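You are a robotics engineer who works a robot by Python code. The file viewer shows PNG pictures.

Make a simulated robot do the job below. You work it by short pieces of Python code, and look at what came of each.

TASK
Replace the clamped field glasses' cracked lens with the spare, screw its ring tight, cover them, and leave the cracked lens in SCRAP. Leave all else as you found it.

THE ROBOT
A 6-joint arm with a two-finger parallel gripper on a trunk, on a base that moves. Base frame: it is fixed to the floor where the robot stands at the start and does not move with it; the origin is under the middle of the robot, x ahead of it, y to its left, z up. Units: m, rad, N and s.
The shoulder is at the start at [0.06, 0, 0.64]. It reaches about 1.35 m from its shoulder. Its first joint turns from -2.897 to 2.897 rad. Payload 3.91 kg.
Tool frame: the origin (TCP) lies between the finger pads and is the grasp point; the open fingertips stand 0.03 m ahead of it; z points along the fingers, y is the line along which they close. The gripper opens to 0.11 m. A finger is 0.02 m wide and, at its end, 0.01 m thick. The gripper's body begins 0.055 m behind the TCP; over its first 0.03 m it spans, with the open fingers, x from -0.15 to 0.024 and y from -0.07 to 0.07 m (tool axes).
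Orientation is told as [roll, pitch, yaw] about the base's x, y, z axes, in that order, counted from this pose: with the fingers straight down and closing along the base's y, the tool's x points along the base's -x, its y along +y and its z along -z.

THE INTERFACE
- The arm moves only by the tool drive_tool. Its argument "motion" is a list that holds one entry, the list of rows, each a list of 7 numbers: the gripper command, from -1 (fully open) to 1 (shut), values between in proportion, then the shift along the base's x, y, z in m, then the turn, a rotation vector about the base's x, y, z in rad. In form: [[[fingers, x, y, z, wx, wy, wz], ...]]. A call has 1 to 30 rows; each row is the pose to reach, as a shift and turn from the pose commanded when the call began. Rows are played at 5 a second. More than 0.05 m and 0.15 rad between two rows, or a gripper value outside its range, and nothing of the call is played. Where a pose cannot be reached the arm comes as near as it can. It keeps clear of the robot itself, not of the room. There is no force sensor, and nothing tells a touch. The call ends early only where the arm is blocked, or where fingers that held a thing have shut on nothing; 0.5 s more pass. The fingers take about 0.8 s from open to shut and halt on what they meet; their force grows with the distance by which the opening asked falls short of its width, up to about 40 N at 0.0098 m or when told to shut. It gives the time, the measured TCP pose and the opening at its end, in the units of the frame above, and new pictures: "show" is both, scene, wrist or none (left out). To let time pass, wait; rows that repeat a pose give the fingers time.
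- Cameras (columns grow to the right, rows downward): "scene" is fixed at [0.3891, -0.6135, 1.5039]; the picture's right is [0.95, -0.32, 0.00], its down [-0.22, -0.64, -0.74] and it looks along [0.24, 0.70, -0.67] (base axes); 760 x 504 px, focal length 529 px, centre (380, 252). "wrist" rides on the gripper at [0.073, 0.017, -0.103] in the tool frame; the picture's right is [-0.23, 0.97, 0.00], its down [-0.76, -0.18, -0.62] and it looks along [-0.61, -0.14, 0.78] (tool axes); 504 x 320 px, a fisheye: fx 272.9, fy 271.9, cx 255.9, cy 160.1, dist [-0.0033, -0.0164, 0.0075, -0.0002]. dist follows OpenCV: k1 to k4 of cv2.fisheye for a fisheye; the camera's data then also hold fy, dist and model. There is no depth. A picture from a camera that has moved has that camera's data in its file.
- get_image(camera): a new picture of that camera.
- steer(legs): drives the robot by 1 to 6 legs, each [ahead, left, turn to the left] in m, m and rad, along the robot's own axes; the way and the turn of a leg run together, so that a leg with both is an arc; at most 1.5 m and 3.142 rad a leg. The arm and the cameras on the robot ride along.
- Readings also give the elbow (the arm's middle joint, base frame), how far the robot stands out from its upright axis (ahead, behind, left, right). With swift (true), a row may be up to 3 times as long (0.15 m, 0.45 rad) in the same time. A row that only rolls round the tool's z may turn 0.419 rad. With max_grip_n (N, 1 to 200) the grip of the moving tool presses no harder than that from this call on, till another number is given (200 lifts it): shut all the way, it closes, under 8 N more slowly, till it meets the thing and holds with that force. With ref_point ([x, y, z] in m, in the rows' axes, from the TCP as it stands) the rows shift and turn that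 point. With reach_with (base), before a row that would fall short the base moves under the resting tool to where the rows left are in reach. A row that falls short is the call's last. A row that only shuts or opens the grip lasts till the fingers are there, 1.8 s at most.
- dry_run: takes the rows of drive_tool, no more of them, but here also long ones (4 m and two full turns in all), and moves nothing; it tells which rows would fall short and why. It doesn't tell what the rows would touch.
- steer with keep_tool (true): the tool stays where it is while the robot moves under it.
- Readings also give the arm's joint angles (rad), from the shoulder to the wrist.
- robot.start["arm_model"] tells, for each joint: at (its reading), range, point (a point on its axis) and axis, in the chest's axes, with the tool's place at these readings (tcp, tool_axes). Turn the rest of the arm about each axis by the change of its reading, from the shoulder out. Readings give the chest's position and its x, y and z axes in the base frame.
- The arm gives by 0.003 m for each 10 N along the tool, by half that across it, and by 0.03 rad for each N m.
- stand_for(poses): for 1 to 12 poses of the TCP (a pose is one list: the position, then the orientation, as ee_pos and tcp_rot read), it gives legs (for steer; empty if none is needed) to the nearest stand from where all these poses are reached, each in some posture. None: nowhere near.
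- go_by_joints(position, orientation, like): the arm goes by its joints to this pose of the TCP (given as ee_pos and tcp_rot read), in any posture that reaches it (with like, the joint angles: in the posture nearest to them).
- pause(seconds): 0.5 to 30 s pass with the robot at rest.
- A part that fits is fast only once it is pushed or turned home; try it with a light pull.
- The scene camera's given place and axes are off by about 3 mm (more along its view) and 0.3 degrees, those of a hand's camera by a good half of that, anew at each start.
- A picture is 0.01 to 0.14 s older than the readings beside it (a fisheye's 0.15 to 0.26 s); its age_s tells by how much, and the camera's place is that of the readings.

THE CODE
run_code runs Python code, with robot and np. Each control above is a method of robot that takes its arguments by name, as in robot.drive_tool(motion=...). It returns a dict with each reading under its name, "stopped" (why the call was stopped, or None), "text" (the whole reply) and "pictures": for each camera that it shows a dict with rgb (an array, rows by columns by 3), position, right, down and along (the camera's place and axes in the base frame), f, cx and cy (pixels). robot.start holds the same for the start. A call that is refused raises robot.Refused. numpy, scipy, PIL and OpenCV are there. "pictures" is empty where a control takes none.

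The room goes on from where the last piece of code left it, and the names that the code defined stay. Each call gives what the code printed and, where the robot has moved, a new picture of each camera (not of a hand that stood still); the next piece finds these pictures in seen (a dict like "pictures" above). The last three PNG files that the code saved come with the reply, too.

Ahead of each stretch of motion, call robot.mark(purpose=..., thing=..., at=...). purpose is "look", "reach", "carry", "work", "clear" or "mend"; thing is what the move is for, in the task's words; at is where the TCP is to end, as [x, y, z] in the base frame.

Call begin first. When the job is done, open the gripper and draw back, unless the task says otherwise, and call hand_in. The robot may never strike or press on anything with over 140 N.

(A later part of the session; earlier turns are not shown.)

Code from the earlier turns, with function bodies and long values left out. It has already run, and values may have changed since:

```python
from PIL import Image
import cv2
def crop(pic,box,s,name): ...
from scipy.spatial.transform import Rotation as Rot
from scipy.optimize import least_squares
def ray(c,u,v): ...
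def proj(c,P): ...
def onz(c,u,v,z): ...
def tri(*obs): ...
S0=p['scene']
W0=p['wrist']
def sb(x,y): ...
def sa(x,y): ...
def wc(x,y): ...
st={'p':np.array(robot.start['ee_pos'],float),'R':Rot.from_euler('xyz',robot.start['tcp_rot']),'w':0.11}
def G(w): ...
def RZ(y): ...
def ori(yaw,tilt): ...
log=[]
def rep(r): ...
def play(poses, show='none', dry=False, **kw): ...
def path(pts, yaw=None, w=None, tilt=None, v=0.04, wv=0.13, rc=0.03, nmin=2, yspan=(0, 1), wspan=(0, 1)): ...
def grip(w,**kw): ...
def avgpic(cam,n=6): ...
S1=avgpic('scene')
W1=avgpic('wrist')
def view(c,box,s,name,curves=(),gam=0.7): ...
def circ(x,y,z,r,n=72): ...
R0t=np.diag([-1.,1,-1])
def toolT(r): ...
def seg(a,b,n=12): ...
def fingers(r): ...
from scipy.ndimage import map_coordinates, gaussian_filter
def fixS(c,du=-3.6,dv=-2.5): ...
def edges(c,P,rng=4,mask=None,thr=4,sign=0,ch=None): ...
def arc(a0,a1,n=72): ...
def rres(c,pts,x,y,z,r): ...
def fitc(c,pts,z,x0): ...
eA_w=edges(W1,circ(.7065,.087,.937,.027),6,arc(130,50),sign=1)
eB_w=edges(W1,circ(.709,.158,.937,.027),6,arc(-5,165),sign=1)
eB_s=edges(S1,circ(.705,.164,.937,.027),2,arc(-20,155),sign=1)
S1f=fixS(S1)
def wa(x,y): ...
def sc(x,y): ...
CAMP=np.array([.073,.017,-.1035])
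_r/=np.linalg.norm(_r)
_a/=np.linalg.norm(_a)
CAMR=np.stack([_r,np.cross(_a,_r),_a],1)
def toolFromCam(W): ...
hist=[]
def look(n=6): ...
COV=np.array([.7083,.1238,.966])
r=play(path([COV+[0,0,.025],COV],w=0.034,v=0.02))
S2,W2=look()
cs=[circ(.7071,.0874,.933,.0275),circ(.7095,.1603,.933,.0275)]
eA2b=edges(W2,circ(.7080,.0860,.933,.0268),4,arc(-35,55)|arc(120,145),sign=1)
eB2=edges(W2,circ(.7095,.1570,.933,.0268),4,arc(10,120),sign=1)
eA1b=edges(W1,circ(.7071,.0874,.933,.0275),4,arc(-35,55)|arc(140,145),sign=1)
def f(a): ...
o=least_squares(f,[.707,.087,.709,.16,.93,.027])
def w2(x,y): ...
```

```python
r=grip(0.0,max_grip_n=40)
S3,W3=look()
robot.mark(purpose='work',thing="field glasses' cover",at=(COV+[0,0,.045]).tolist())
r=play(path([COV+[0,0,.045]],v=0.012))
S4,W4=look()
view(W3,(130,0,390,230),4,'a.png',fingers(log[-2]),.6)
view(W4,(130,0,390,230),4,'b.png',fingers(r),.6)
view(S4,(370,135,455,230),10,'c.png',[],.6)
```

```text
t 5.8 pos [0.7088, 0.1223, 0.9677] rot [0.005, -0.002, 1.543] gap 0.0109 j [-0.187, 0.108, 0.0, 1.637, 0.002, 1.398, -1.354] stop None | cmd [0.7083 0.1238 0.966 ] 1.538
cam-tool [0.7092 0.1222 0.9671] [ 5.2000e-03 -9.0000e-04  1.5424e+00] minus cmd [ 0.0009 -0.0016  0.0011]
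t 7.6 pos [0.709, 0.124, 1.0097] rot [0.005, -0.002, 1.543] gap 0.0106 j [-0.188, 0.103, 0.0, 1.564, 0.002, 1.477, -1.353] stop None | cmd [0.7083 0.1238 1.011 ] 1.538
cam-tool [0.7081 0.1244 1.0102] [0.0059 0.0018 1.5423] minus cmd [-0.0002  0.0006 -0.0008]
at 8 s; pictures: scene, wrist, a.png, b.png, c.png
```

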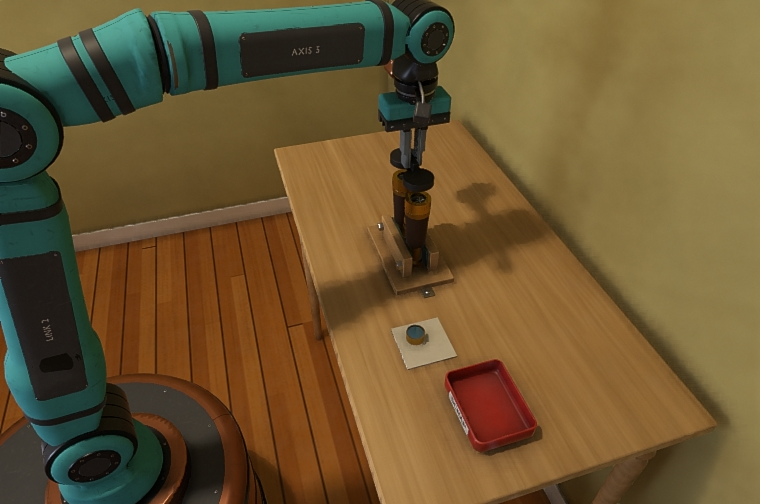

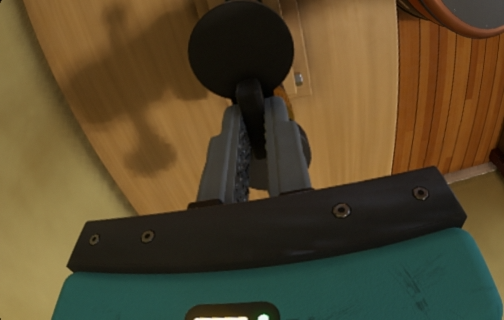

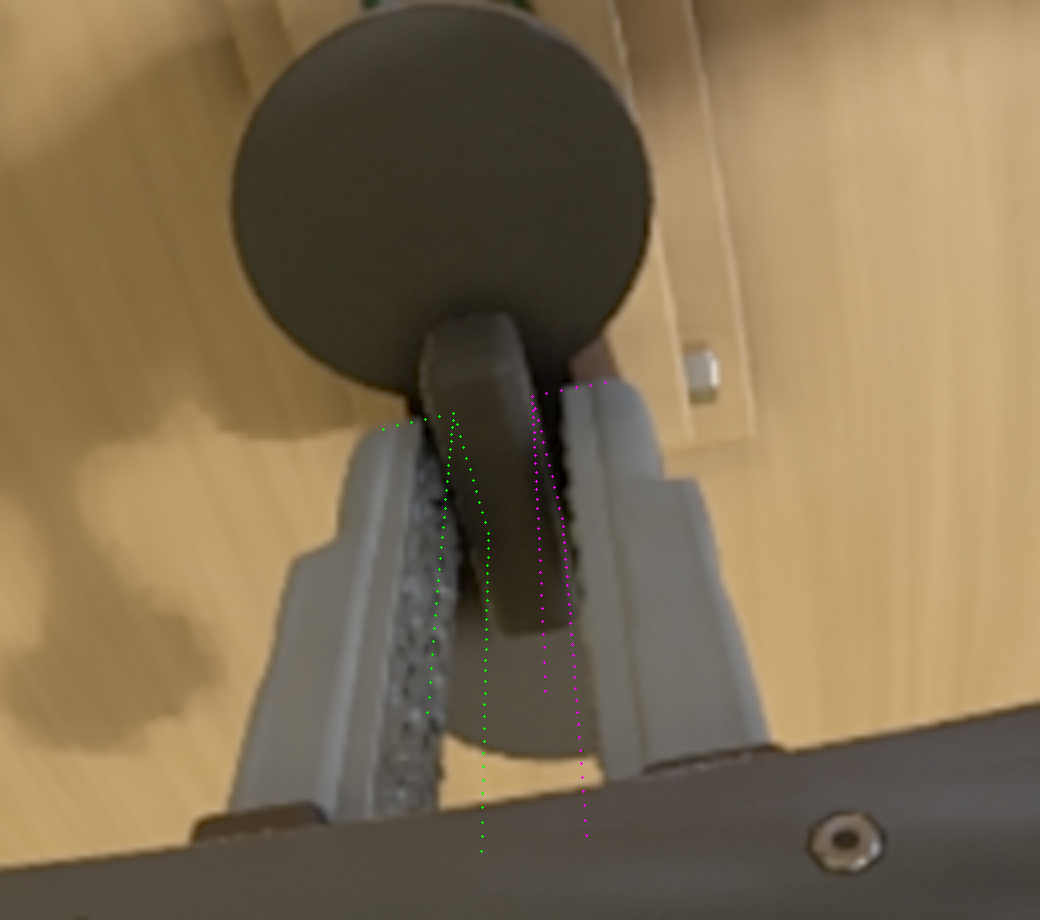

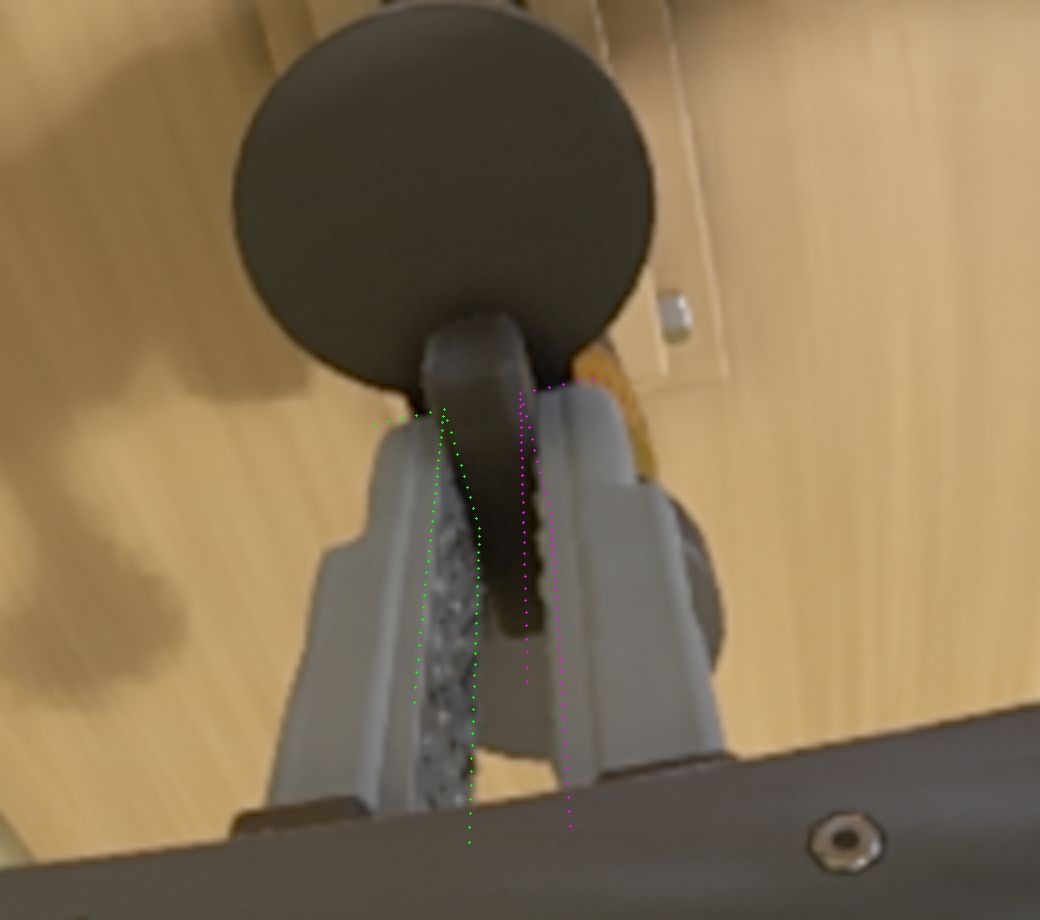

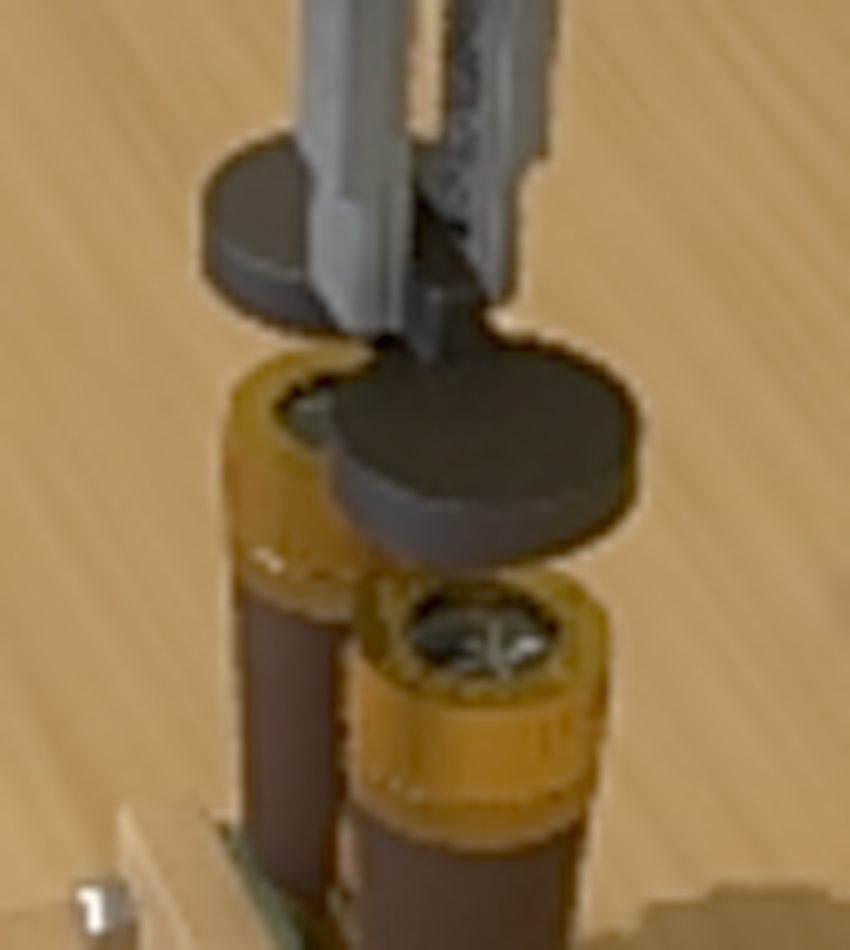

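```python
eA3=edges(W3,circ(.7080,.0860,.933,.0268),4,arc(-35,55)|arc(120,145),sign=1)
eA4=edges(W4,circ(.7080,.0880,.976,.0268),4,arc(-35,55)|arc(120,145),sign=1)
for z in (.93,.933,.936): print(z,fitc(W3,eA3,z,[.707,.086,.027]),fitc(W3,eA4,z,[.707,.086,.027]))
cs=[circ(.7075,.0875,.9765,.027),circ(.7075,.0875,.9765-.014,.027),circ(.7075,.086,.930,.0228),circ(.7075,.086,.908,.0228)]
view(S4,(385,145,445,230),12,'c.png',cs,.6)
```

```text
0.93 (array([0.70858, 0.08645, 0.02801]), 0.068, 25) (array([0.70822, 0.08647, 0.02811]), 0.078, 25)
0.933 (array([0.7082 , 0.08566, 0.02741]), 0.067, 25) (array([0.70785, 0.08569, 0.02751]), 0.076, 25)
0.936 (array([0.70782, 0.08488, 0.02681]), 0.066, 25) (array([0.70748, 0.0849 , 0.02691]), 0.075, 25)
at 8 s; pictures: c.png
```

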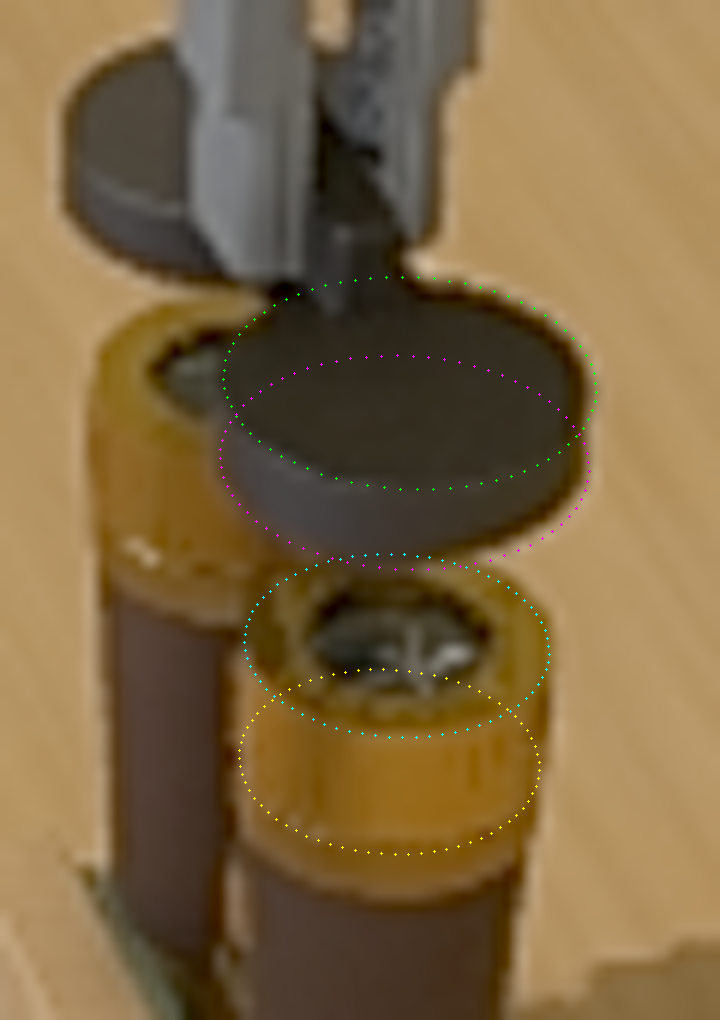

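```python
S0=fixS(S0)
print(tri(sb(57,143),wc(325,183)),tri(sb(288,88),wc(397,298)),tri(sb(386,279),wc(303,316)),tri(sb(140,346),wc(236,208)))
print('spare top',tri(sb(178,160),wc(307,255)))
def w3(x,y): return (W3,130+(x+.5)/4-.5,(y+.5)/4-.5)
print('base',tri(sa(108,462),wc(760,152)),tri(sa(108,462),w3(756,437)),tri(wc(760,152),w3(756,437)))
print('bolt',tri(sa(183,458),w3(703,373)),tri(wc(690,230),w3(703,373)))
print('table corner',tri((S0,274.5,148.5),(W0,388,34)))
view(S0,(205,0,285,95),10,'a.png',fingers(robot.start))
view(S3,(370,135,455,230),10,'b.png',fingers(log[-2]))
```

```text
(array([ 0.608 , -0.0509,  0.7607]), [0.0018, 0.0018]) (array([ 0.6979, -0.0537,  0.7603]), [0.0008, 0.0008]) (array([ 0.6948, -0.1431,  0.7612]), [0.0008, 0.0008]) (array([ 0.6056, -0.1395,  0.7586]), [0.0014, 0.0014])
spare top (array([ 0.6416, -0.0836,  0.7769]), [0.0007, 0.0007])
base (array([0.6544, 0.2238, 0.7673]), [0.0019, 0.0019]) (array([0.6541, 0.2205, 0.7723]), [0.001, 0.001]) (array([0.6526, 0.224 , 0.7672]), [0.0003, 0.0003])
bolt (array([0.6691, 0.1811, 0.8008]), [0.0006, 0.0006]) (array([0.669 , 0.1843, 0.7966]), [0.0009, 0.0009])
table corner (array([0.5271, 0.6287, 0.7524]), [0.0016, 0.0016])
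at 8 s; pictures: a.png, b.png
```

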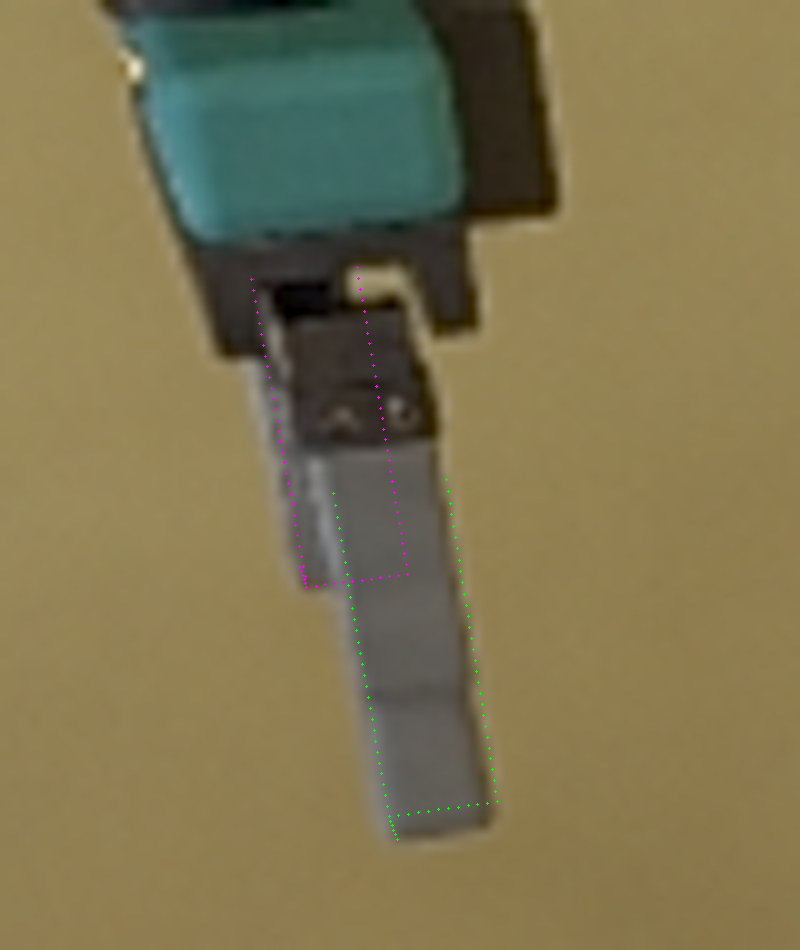

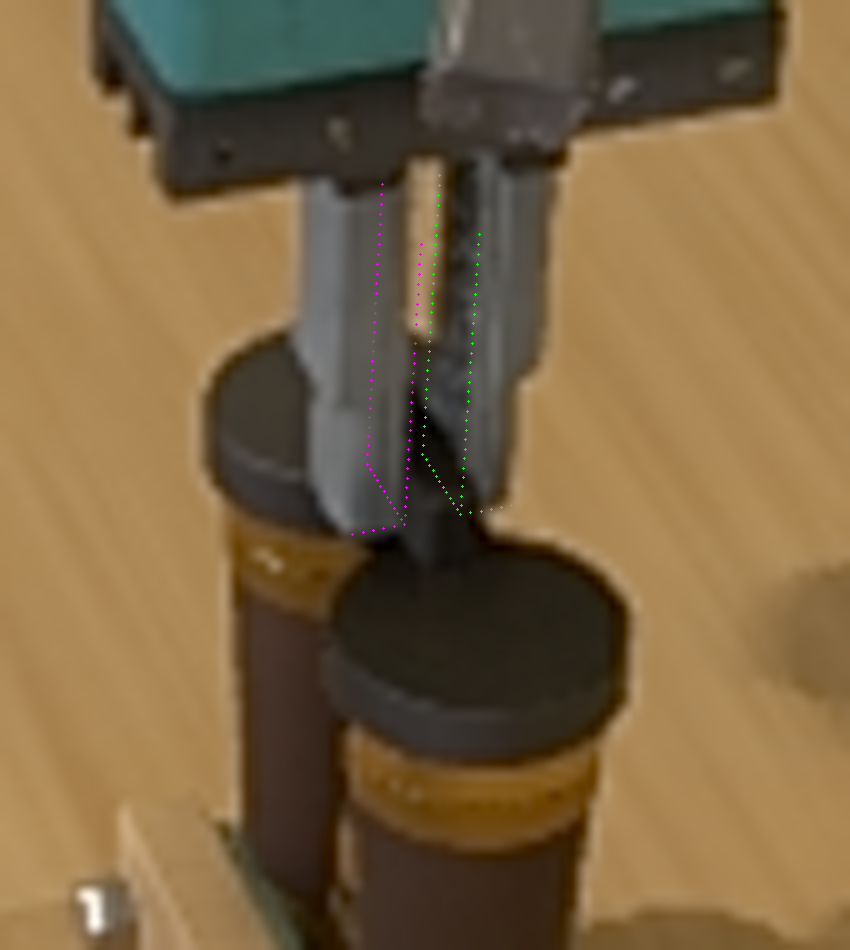

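```python
def path(pts,yaw=None,w=None,tilt=None,v=0.04,wv=0.14,rc=0.04,nmin=2,yspan=(0,1),wspan=(0,1),tail=(.7,.4,.15)):
    P=[st['p'].copy()]+[np.array(x,float) for x in pts]
    dense=[P[0]]
    for k in range(1,len(P)-1):
        a,b,c=P[k-1],P[k],P[k+1]
        la,lc=np.linalg.norm(a-b),np.linalg.norm(c-b)
        r=min(rc if np.isscalar(rc) else rc[k-1],la*.5,lc*.5)
        s=b+(a-b)/la*r;e=b+(c-b)/lc*r
        for t in np.linspace(0,1,12): dense.append((1-t)**2*s+2*t*(1-t)*b+t*t*e)
    dense.append(P[-1]);dense=np.array(dense)
    L=np.r_[0,np.cumsum(np.linalg.norm(np.diff(dense,axis=0),axis=1))]
    yaw=st['yaw'] if yaw is None else yaw; w=st['w'] if w is None else w
    tilt=st['tilt'] if tilt is None else np.array(tilt,float)
    n=nmin
    while True:
        wt=np.array([min(1,(k+1)/3,(tail[k-n] if n-k<=len(tail) else 1)) for k in range(n)]); s=np.cumsum(wt)/wt.sum(); m=wt.max()/wt.sum()
        if L[-1]*m<=v and abs(yaw-st['yaw'])*m/(yspan[1]-yspan[0])<=wv: break
        n+=1
    out=[]
    for u in s:
        pp=np.array([np.interp(u*L[-1],L,dense[:,j]) for j in range(3)]) if L[-1]>1e-9 else P[-1]
        uy=np.clip((u-yspan[0])/(yspan[1]-yspan[0]),0,1);uw=np.clip((u-wspan[0])/(wspan[1]-wspan[0]),0,1)
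        out.append((pp,st['yaw']+uy*(yaw-st['yaw']),st['tilt']+u*(tilt-st['tilt']),st['w']+uw*(w-st['w'])))
    return out
CP=np.array([.855,.1238,.806])
ps=path([(.855,.1238,1.011),CP],rc=.07)
play(ps,dry=True)
robot.mark(purpose='carry',thing="field glasses' cover",at=CP.tolist())
r=play(ps)
S5,W5=look()
view(S5,(385,160,445,230),13,'a.png',[],.6)
view(S5,(450,170,550,280),8,'b.png',fingers(r),.6)
```

```text
every row is in reach
t 10.2 pos [0.8552, 0.1241, 0.8072] rot [0.002, -0.008, 1.541] gap 0.0106 j [-0.152, 0.398, 0.0, 1.538, 0.007, 1.201, -1.391] stop None | cmd [0.855  0.1238 0.806 ] 1.538
cam-tool [0.8546 0.1232 0.8062] [ 0.0023 -0.005   1.5424] minus cmd [-0.0004 -0.0006  0.0002]
at 10 s; pictures: scene, wrist, a.png, b.png
```

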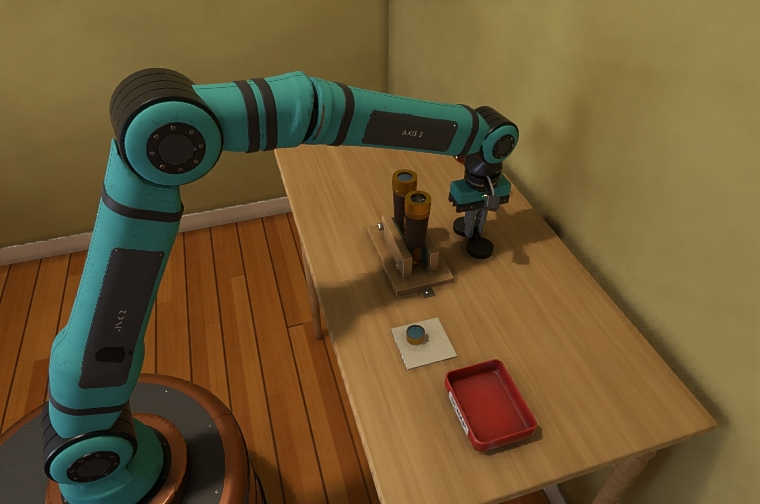

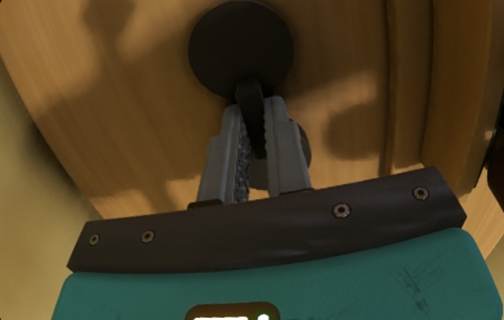

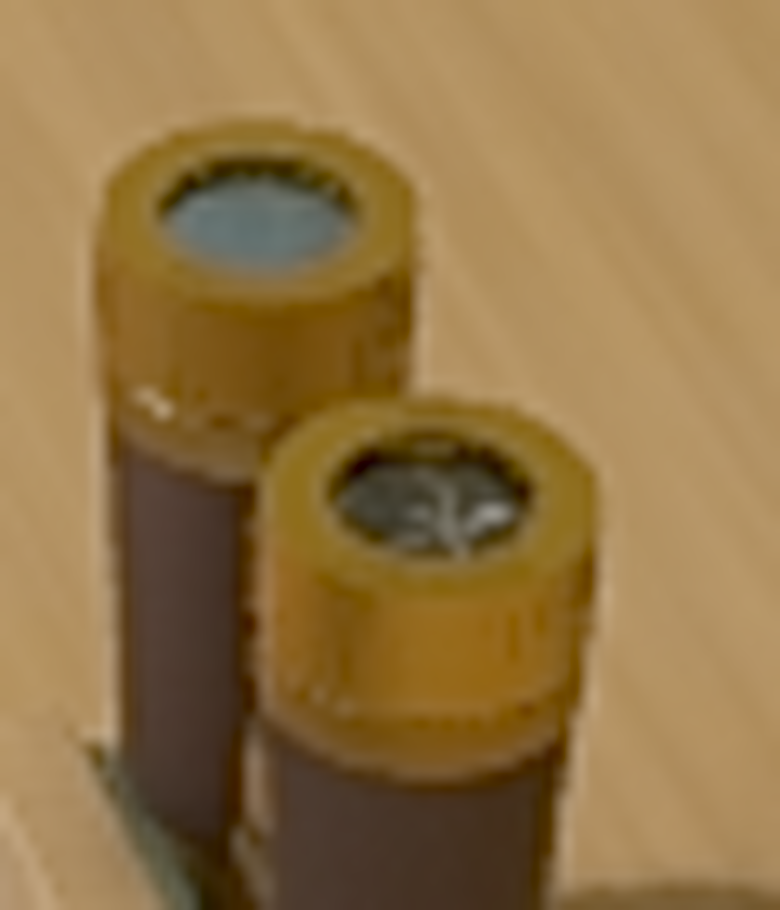

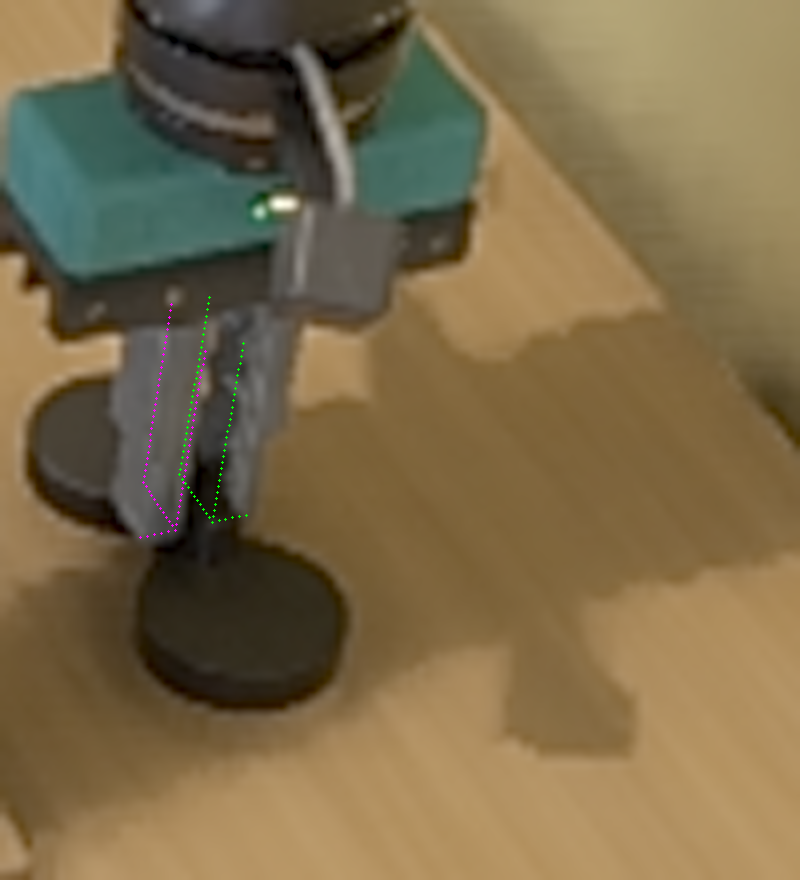

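```python
def ortho(c,x0,x1,y0,y1,z,res=.001):
    xs=np.arange(x0,x1,res);ys=np.arange(y0,y1,res);X,Y=np.meshgrid(xs,ys[::-1])
    uv=proj(c,np.stack([X.ravel(),Y.ravel(),np.full(X.size,z)],1)).reshape(*X.shape,2).astype(np.float32)
    return cv2.remap(c.get('rgbf',c['rgb']).astype(np.float32),uv[...,0],uv[...,1],cv2.INTER_CUBIC)
def sv(ims,name,s=3,gam=.7):
    im=np.hstack(ims);im=cv2.resize(im,None,fx=s,fy=s,interpolation=cv2.INTER_CUBIC);Image.fromarray((255*(np.clip(im,0,255)/255)**gam).astype(np.uint8)).save(name)
sv([ortho(S5,.8,1.04,-.02,.22,.759),ortho(W5,.8,1.04,-.02,.22,.759)],'a.png')
for z in np.arange(.748,.768,.002):
    a=ortho(S5,.90,1.0,.03,.15,z).sum(2);b=ortho(W5,.90,1.0,.03,.15,z).sum(2)
    a=np.log(a+1);b=np.log(np.clip(b,0,None)+1);a-=gaussian_filter(a,6);b-=gaussian_filter(b,6)
    print(round(z,3),np.corrcoef(a.ravel(),b.ravel())[0,1].round(3))
```

```text
0.748 -0.116
0.75 -0.133
0.752 -0.094
0.754 -0.031
0.756 0.031
0.758 0.074
0.76 0.07
0.762 0.053
0.764 0.036
0.766 0.028
0.768 0.023
at 10 s; pictures: a.png
```

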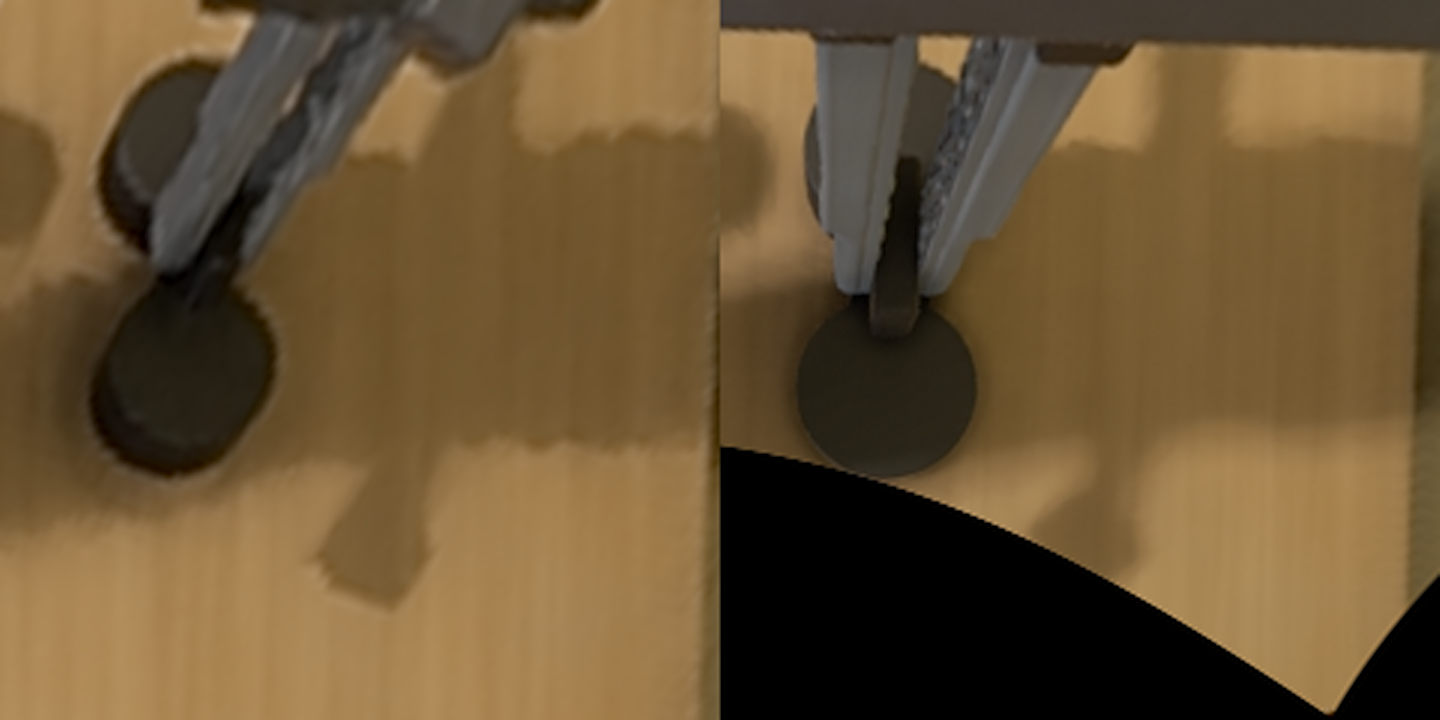

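```python
def prof(c,z,y0,y1,x0,x1,ang=0.0,res=.0005):
    xs=np.arange(x0,x1,res);ys=np.arange(y0,y1,.001);X,Y=np.meshgrid(xs,ys);X=X+ang*(Y-.1)
    uv=proj(c,np.stack([X.ravel(),Y.ravel(),np.full(X.size,z)],1)).reshape(*X.shape,2).astype(np.float32)
    a=np.log(np.clip(cv2.remap(c.get('rgbf',c['rgb']).astype(np.float32),uv[...,0],uv[...,1],cv2.INTER_CUBIC).sum(2),1,None))
    a=gaussian_filter(a,(0,2))-gaussian_filter(a,(0,14))
    return xs,np.median(a,0)
for ang in (0,.01,.02,.03,.04): print(ang,prof(S3,.759,-.15,.02,.78,1.02,ang)[1].std())
xs,ps_=prof(S3,.759,-.06,.05,.78,1.03,.02)
res=[]
for z in np.arange(.744,.768,.002):
    xw,pw=prof(W5,z,.075,.12,.885,1.02,.02)
    best=max((np.corrcoef(np.interp(xw+d,xs,ps_),pw)[0,1].round(3),round(d,4)) for d in np.arange(-.01,.01,.0002));print(round(z,3),best)
a=ortho(S3,.78,1.05,-.06,.05,.759).sum(2);b=ortho(W5,.78,1.05,.03,.14,.759).sum(2);c=ortho(W3,.78,1.05,.03,.14,.759).sum(2)
hp=lambda a:np.clip(128+1500*(np.log(np.clip(a,1,None))-gaussian_filter(np.log(np.clip(a,1,None)),(0,8))),0,255)
sv([np.vstack([hp(a),hp(b),hp(c)])],'a.png',3,1)
```

```text
0 0.012664446
0.01 0.012838768
0.02 0.0128901005
0.03 0.012662568
0.04 0.012467616
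0.744 (np.float64(0.398), np.float64(0.0056))
0.746 (np.float64(0.391), np.float64(0.006))
0.748 (np.float64(0.369), np.float64(0.0062))
0.75 (np.float64(0.344), np.float64(0.0064))
0.752 (np.float64(0.346), np.float64(0.0062))
0.754 (np.float64(0.394), np.float64(0.0062))
0.756 (np.float64(0.421), np.float64(0.0062))
0.758 (np.float64(0.431), np.float64(0.0066))
0.76 (np.float64(0.427), np.float64(0.0072))
0.762 (np.float64(0.379), np.float64(0.0082))
0.764 (np.float64(0.329), np.float64(-0.008))
0.766 (np.float64(0.272), np.float64(-0.0066))
0.768 (np.float64(0.189), np.float64(0.0092))
at 10 s; pictures: a.png
```

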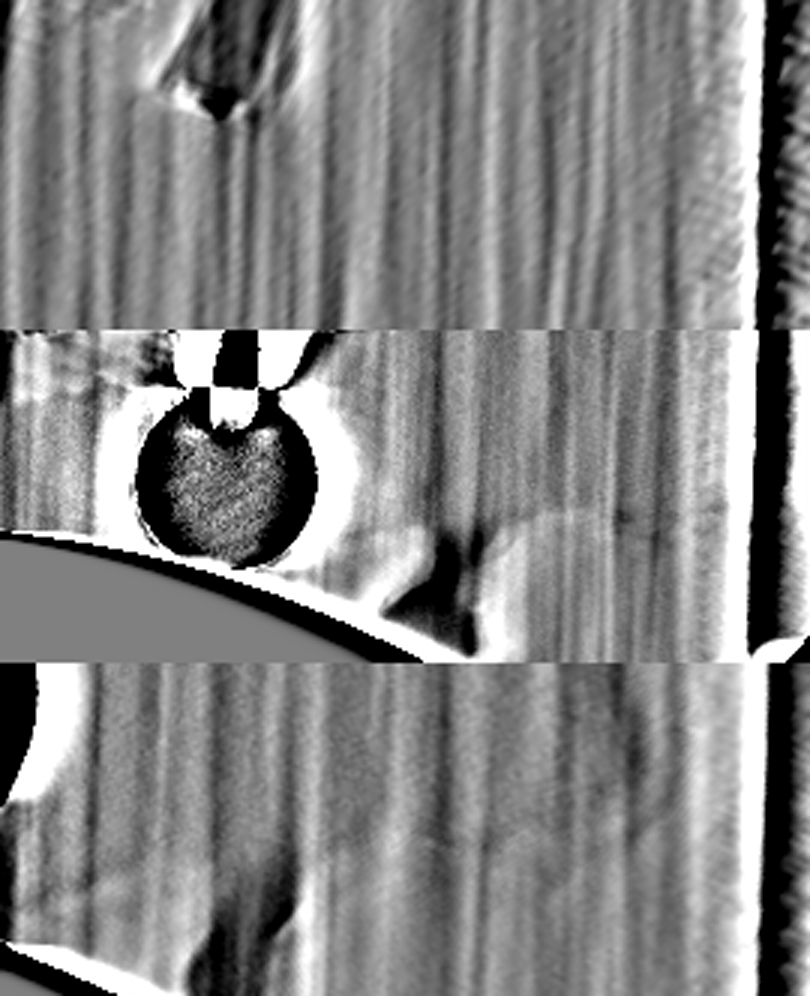

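```python
robot.mark(purpose='clear',thing="field glasses' cover",at=CP.tolist())
r=grip(0.036)
S6,W6=look()
view(W5,(130,0,390,230),4,'a.png',[],.6)
view(W6,(130,0,390,230),4,'b.png',[],.6)
view(S6,(450,170,550,280),8,'c.png',fingers(r),.6)
```

```text
t 11.1 pos [0.8556, 0.1244, 0.8072] rot [0.002, -0.005, 1.54] gap 0.0357 j [-0.154, 0.398, 0.0, 1.536, 0.007, 1.203, -1.391] stop None | cmd [0.855  0.1238 0.806 ] 1.538
cam-tool [0.855  0.1235 0.8064] [ 0.0034 -0.0044  1.5424] minus cmd [ 0.     -0.0003  0.0004]
at 11 s; pictures: scene, wrist, a.png, b.png, c.png
```

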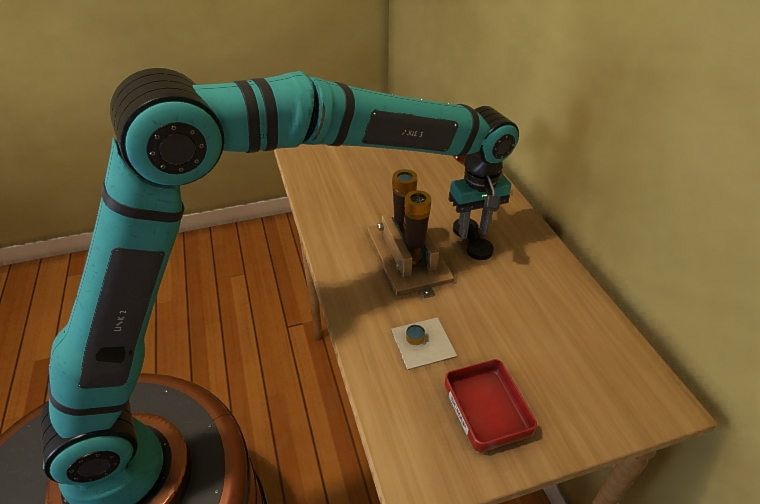

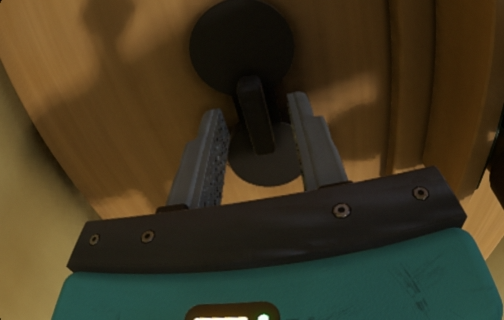

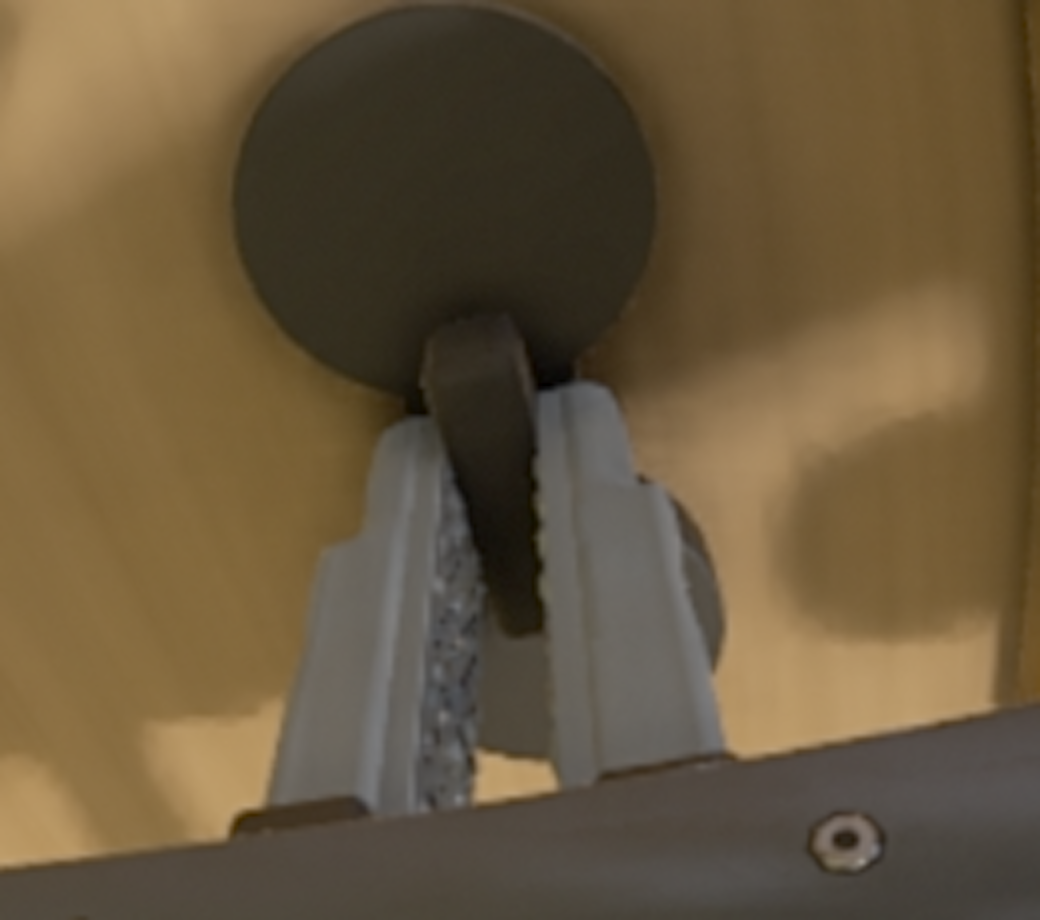

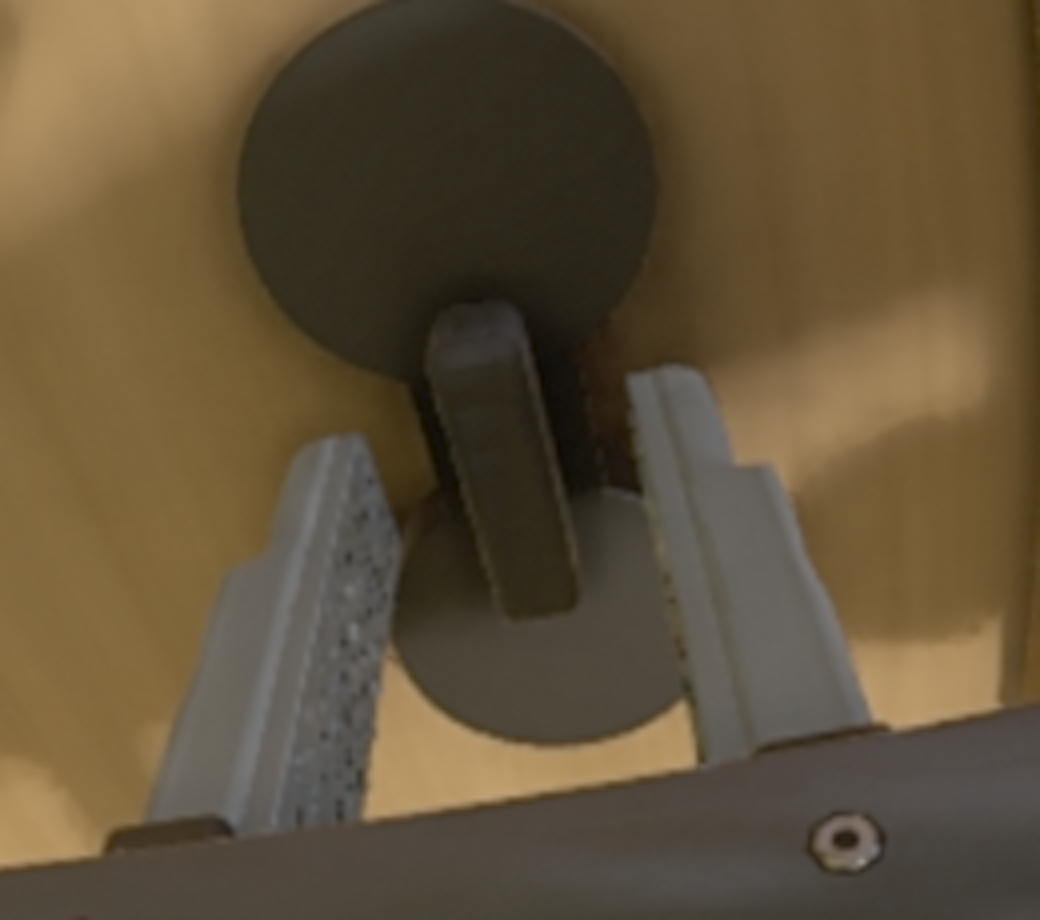

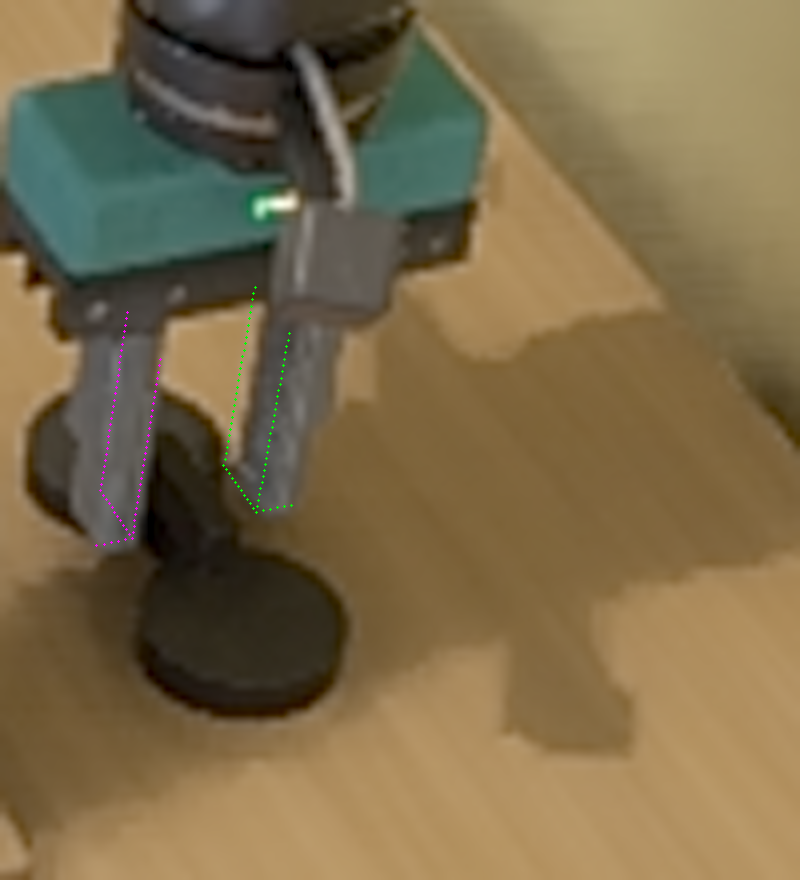

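```python
A=np.array([.7080,.0855])
ps=path([(.855,.1238,.90),(.80,.11,1.0),(A[0],A[1],.985)],yaw=-2.70,w=0.062,rc=.06,yspan=(0.08,1),wspan=(.1,.8),wv=0.27)
print(len(ps))
play(ps,dry=True)
```

```text
20
every row is in reach
at 11 s; pictures: scene, wrist
```

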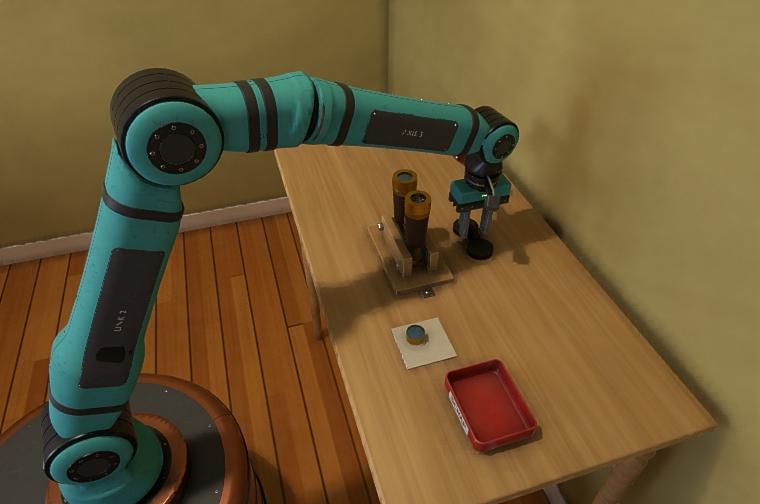

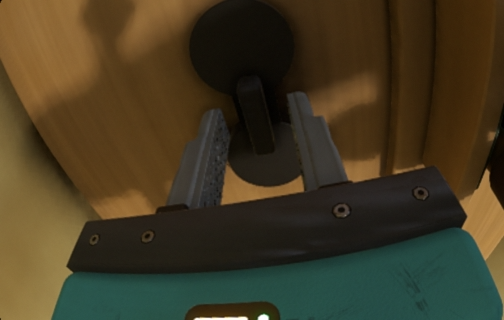

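```python
robot.mark(purpose='reach',thing="cracked lens's ring",at=[A[0],A[1],.943])
r=play(ps,swift=True)
S7,W7=look()
B=A+np.array([.0024,.072])
cs=[circ(*A,.930,.023),circ(*B,.930,.023),circ(*A,.930,.0137),circ(*B,.930,.0137)]
view(W7,(110,0,420,200),4,'a.png',cs+fingers(r),.8)
view(S7,(370,135,455,230),10,'b.png',cs+fingers(r),.7)
```

```text
t 15.6 pos [0.7064, 0.0853, 0.9864] rot [0.001, -0.001, -2.703] gap 0.0608 j [-0.134, 0.093, 0.0, 1.62, -0.002, 1.428, 2.838] stop None | cmd [0.708  0.0855 0.985 ] -2.7
cam-tool [0.7076 0.0863 0.9853] [ 1.2000e-03 -4.0000e-04 -2.7009e+00] minus cmd [-0.0004  0.0008  0.0003]
at 16 s; pictures: scene, wrist, a.png, b.png
```

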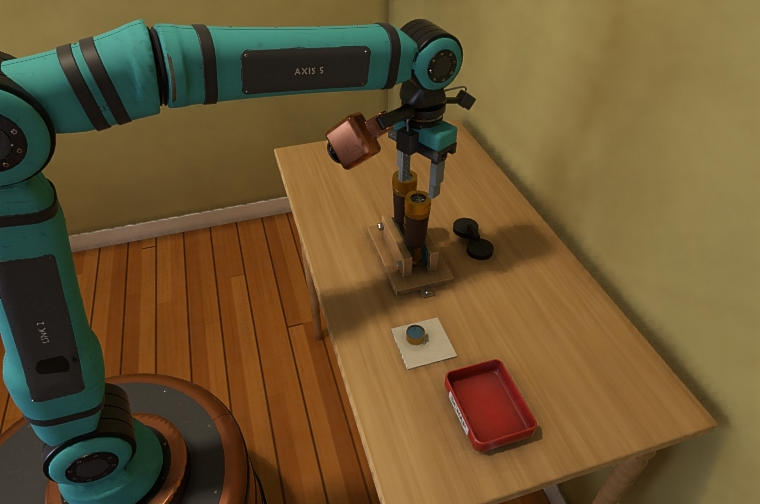

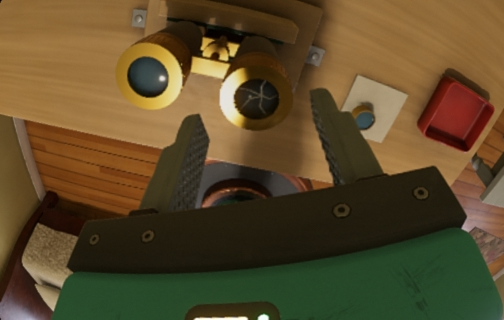

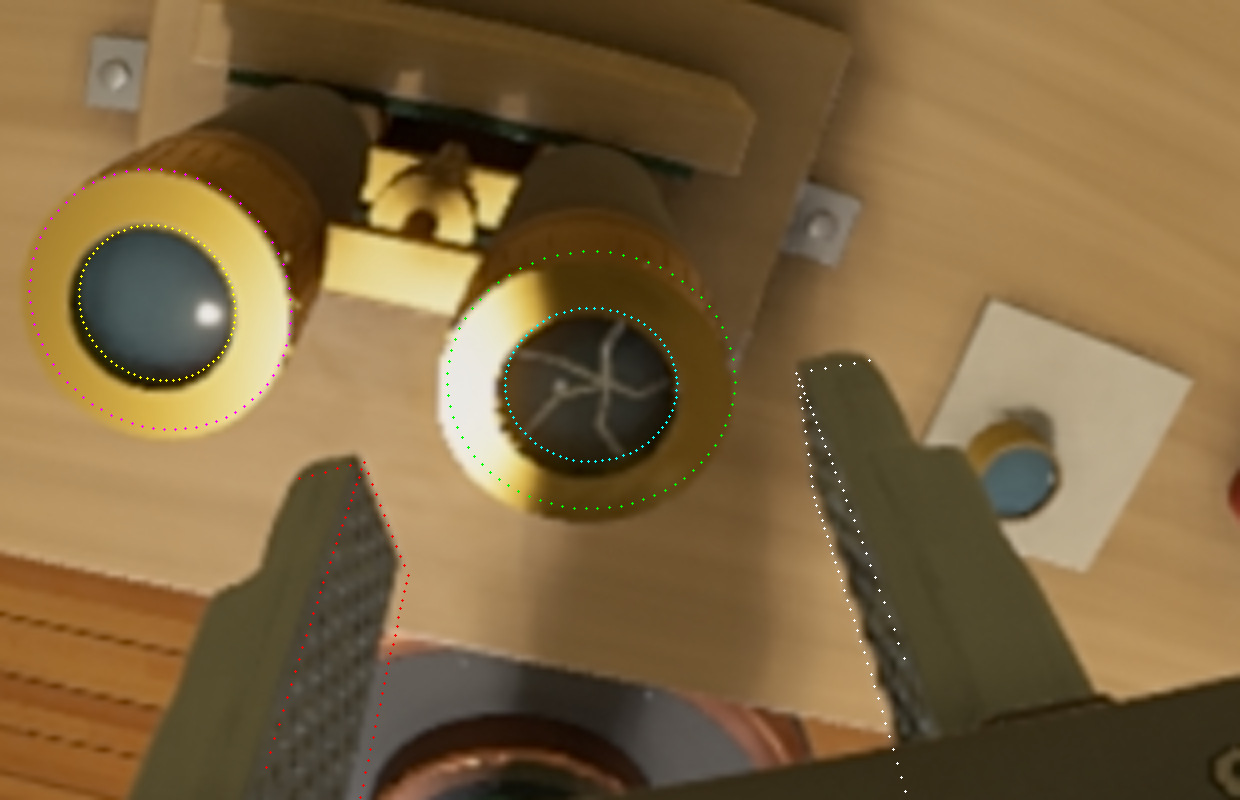

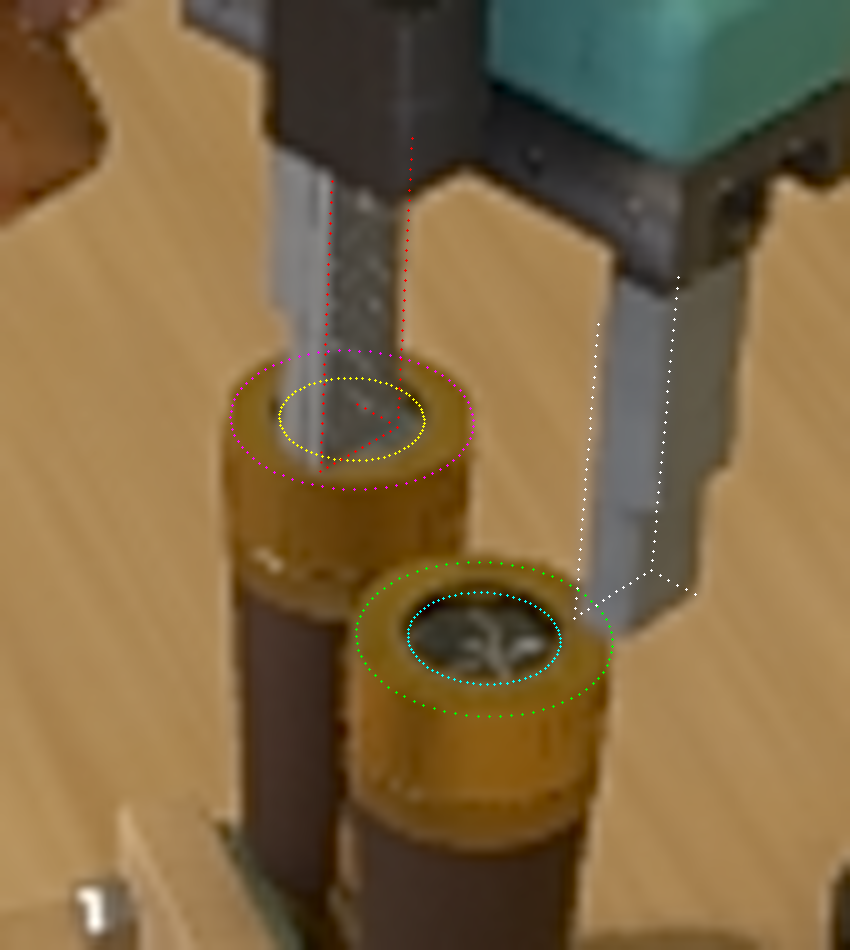

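```python
obs=[]
def add(g,ox,oy,pts):
    for (sx,sy),q in zip([(1,-1),(-1,-1),(1,1),(-1,1)],pts):
        obs.append(((sx,sy,g),(ox+(q[0]+.5)/4-.5,oy+(q[1]+.5)/4-.5)))
add(.110,80,70,[(322,211),(372,315),(1092,52),(1097,172)])
add(.075,100,70,[(352,186),(395,290),(891,72),(902,192)])
add(.0612,110,0,[(358,457),(399,560),(799,362),(810,482)])
add(.0343,130,0,[(369,433),(407,540),(619,379)])
add(.036,130,0,[(360,435),(401,540),(628,376)])
def tcam(a,base=W7):
    R=Rot.from_rotvec(a[3:6]).as_matrix()@CAMR;c=dict(base);c.update(position=CAMP+a[:3],right=R[:,0],down=R[:,1],along=R[:,2]);return c
def f(a):
    P=np.array([[sx*(.01+a[7]),sy*(g/2+a[6]),.03] for (sx,sy,g),_ in obs])
    return np.r_[((proj(tcam(a),P)-np.array([o[1] for o in obs]))/.5).ravel(),a[:3]/.0015,a[3:6]/.003,a[6:]/.0005]
o=least_squares(f,np.zeros(8));CAL=o.x;print(CAL.round(4),o.fun.std())
def TW(W): return tcam(CAL,W)   # wrist camera in tool frame
def fitT(W,x,y,z,r,a=(0,359),rng=3,**k):
    c=TW(W);e=edges(c,circ(x,y,z,r),rng,arc(*a) if isinstance(a,tuple) else a,**k);return e
T7=TW(W7)
e7=fitT(W7,-.001,0,.0555,.023,(60,300));e7i=fitT(W7,-.001,0,.0555,.0142,sign=1)
for z in (.053,.055,.057): print(z,fitc(T7,e7,z,[0,0,.023]),fitc(T7,e7i,z,[0,0,.014]))
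eB7=edges(W7,circ(*(B+[-.001,.0003]),.93,.023),3)
for z in (.928,.93,.932): print(z,fitc(W7,e7,z,[*A,.023]),fitc(W7,eB7,z,[*B,.023]))
eAs=edges(S5,circ(*A,.930,.0142),1.5,arc(0,170),sign=1);eBs=edges(S5,circ(*B,.930,.023),1.5,arc(-20,160))
def w7(x,y): return (W7,110+(x+.5)/4-.5,(y+.5)/4-.5)
print('spare',tri(sb(178,160),w7(1019,481)),tri(sb(178,160),w7(1019,481),wc(307,255)))
print('cloth',tri(sb(288,88),wc(397,298),w7(991,296)),tri(sb(386,279),wc(303,316),w7(1193,380)),tri(sb(140,346),wc(236,208),w7(1085,572)))
```

```text
[-0.0006 -0.0006  0.0012 -0.0011 -0.0005 -0.001   0.0003 -0.0006] 0.8705672055989944
0.053 (array([-0.00081, -0.00047,  0.02329]), 0.255, 49) (array([-0.00105, -0.0004 ,  0.01432]), 0.142, 71)
0.055 (array([-0.00176, -0.00069,  0.02359]), 0.258, 49) (array([-0.002  , -0.00062,  0.0145 ]), 0.143, 71)
0.057 (array([-0.0027 , -0.00091,  0.02389]), 0.261, 49) (array([-0.00295, -0.00083,  0.01469]), 0.145, 71)
0.928 (array([0.7049 , 0.08575, 0.02411]), 0.264, 49) (array([0.70833, 0.15909, 0.02409]), 0.147, 72)
0.93 (array([0.70584, 0.08595, 0.02381]), 0.26, 49) (array([0.70923, 0.15839, 0.02379]), 0.145, 72)
0.932 (array([0.70679, 0.08616, 0.02351]), 0.257, 49) (array([0.71013, 0.15768, 0.02349]), 0.143, 72)
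spare (array([ 0.6404, -0.0828,  0.7778]), [0.002, 0.002]) (array([ 0.6404, -0.0827,  0.7776]), [0.002, 0.0019, 0.0001])
cloth (array([ 0.6967, -0.0532,  0.7611]), [0.0018, 0.0004, 0.0017]) (array([ 0.6927, -0.1423,  0.7624]), [0.0027, 0.0008, 0.003]) (array([ 0.6035, -0.1386,  0.7605]), [0.0035, 0.0012, 0.0035])
at 16 s; pictures: none, as the robot has not moved
```

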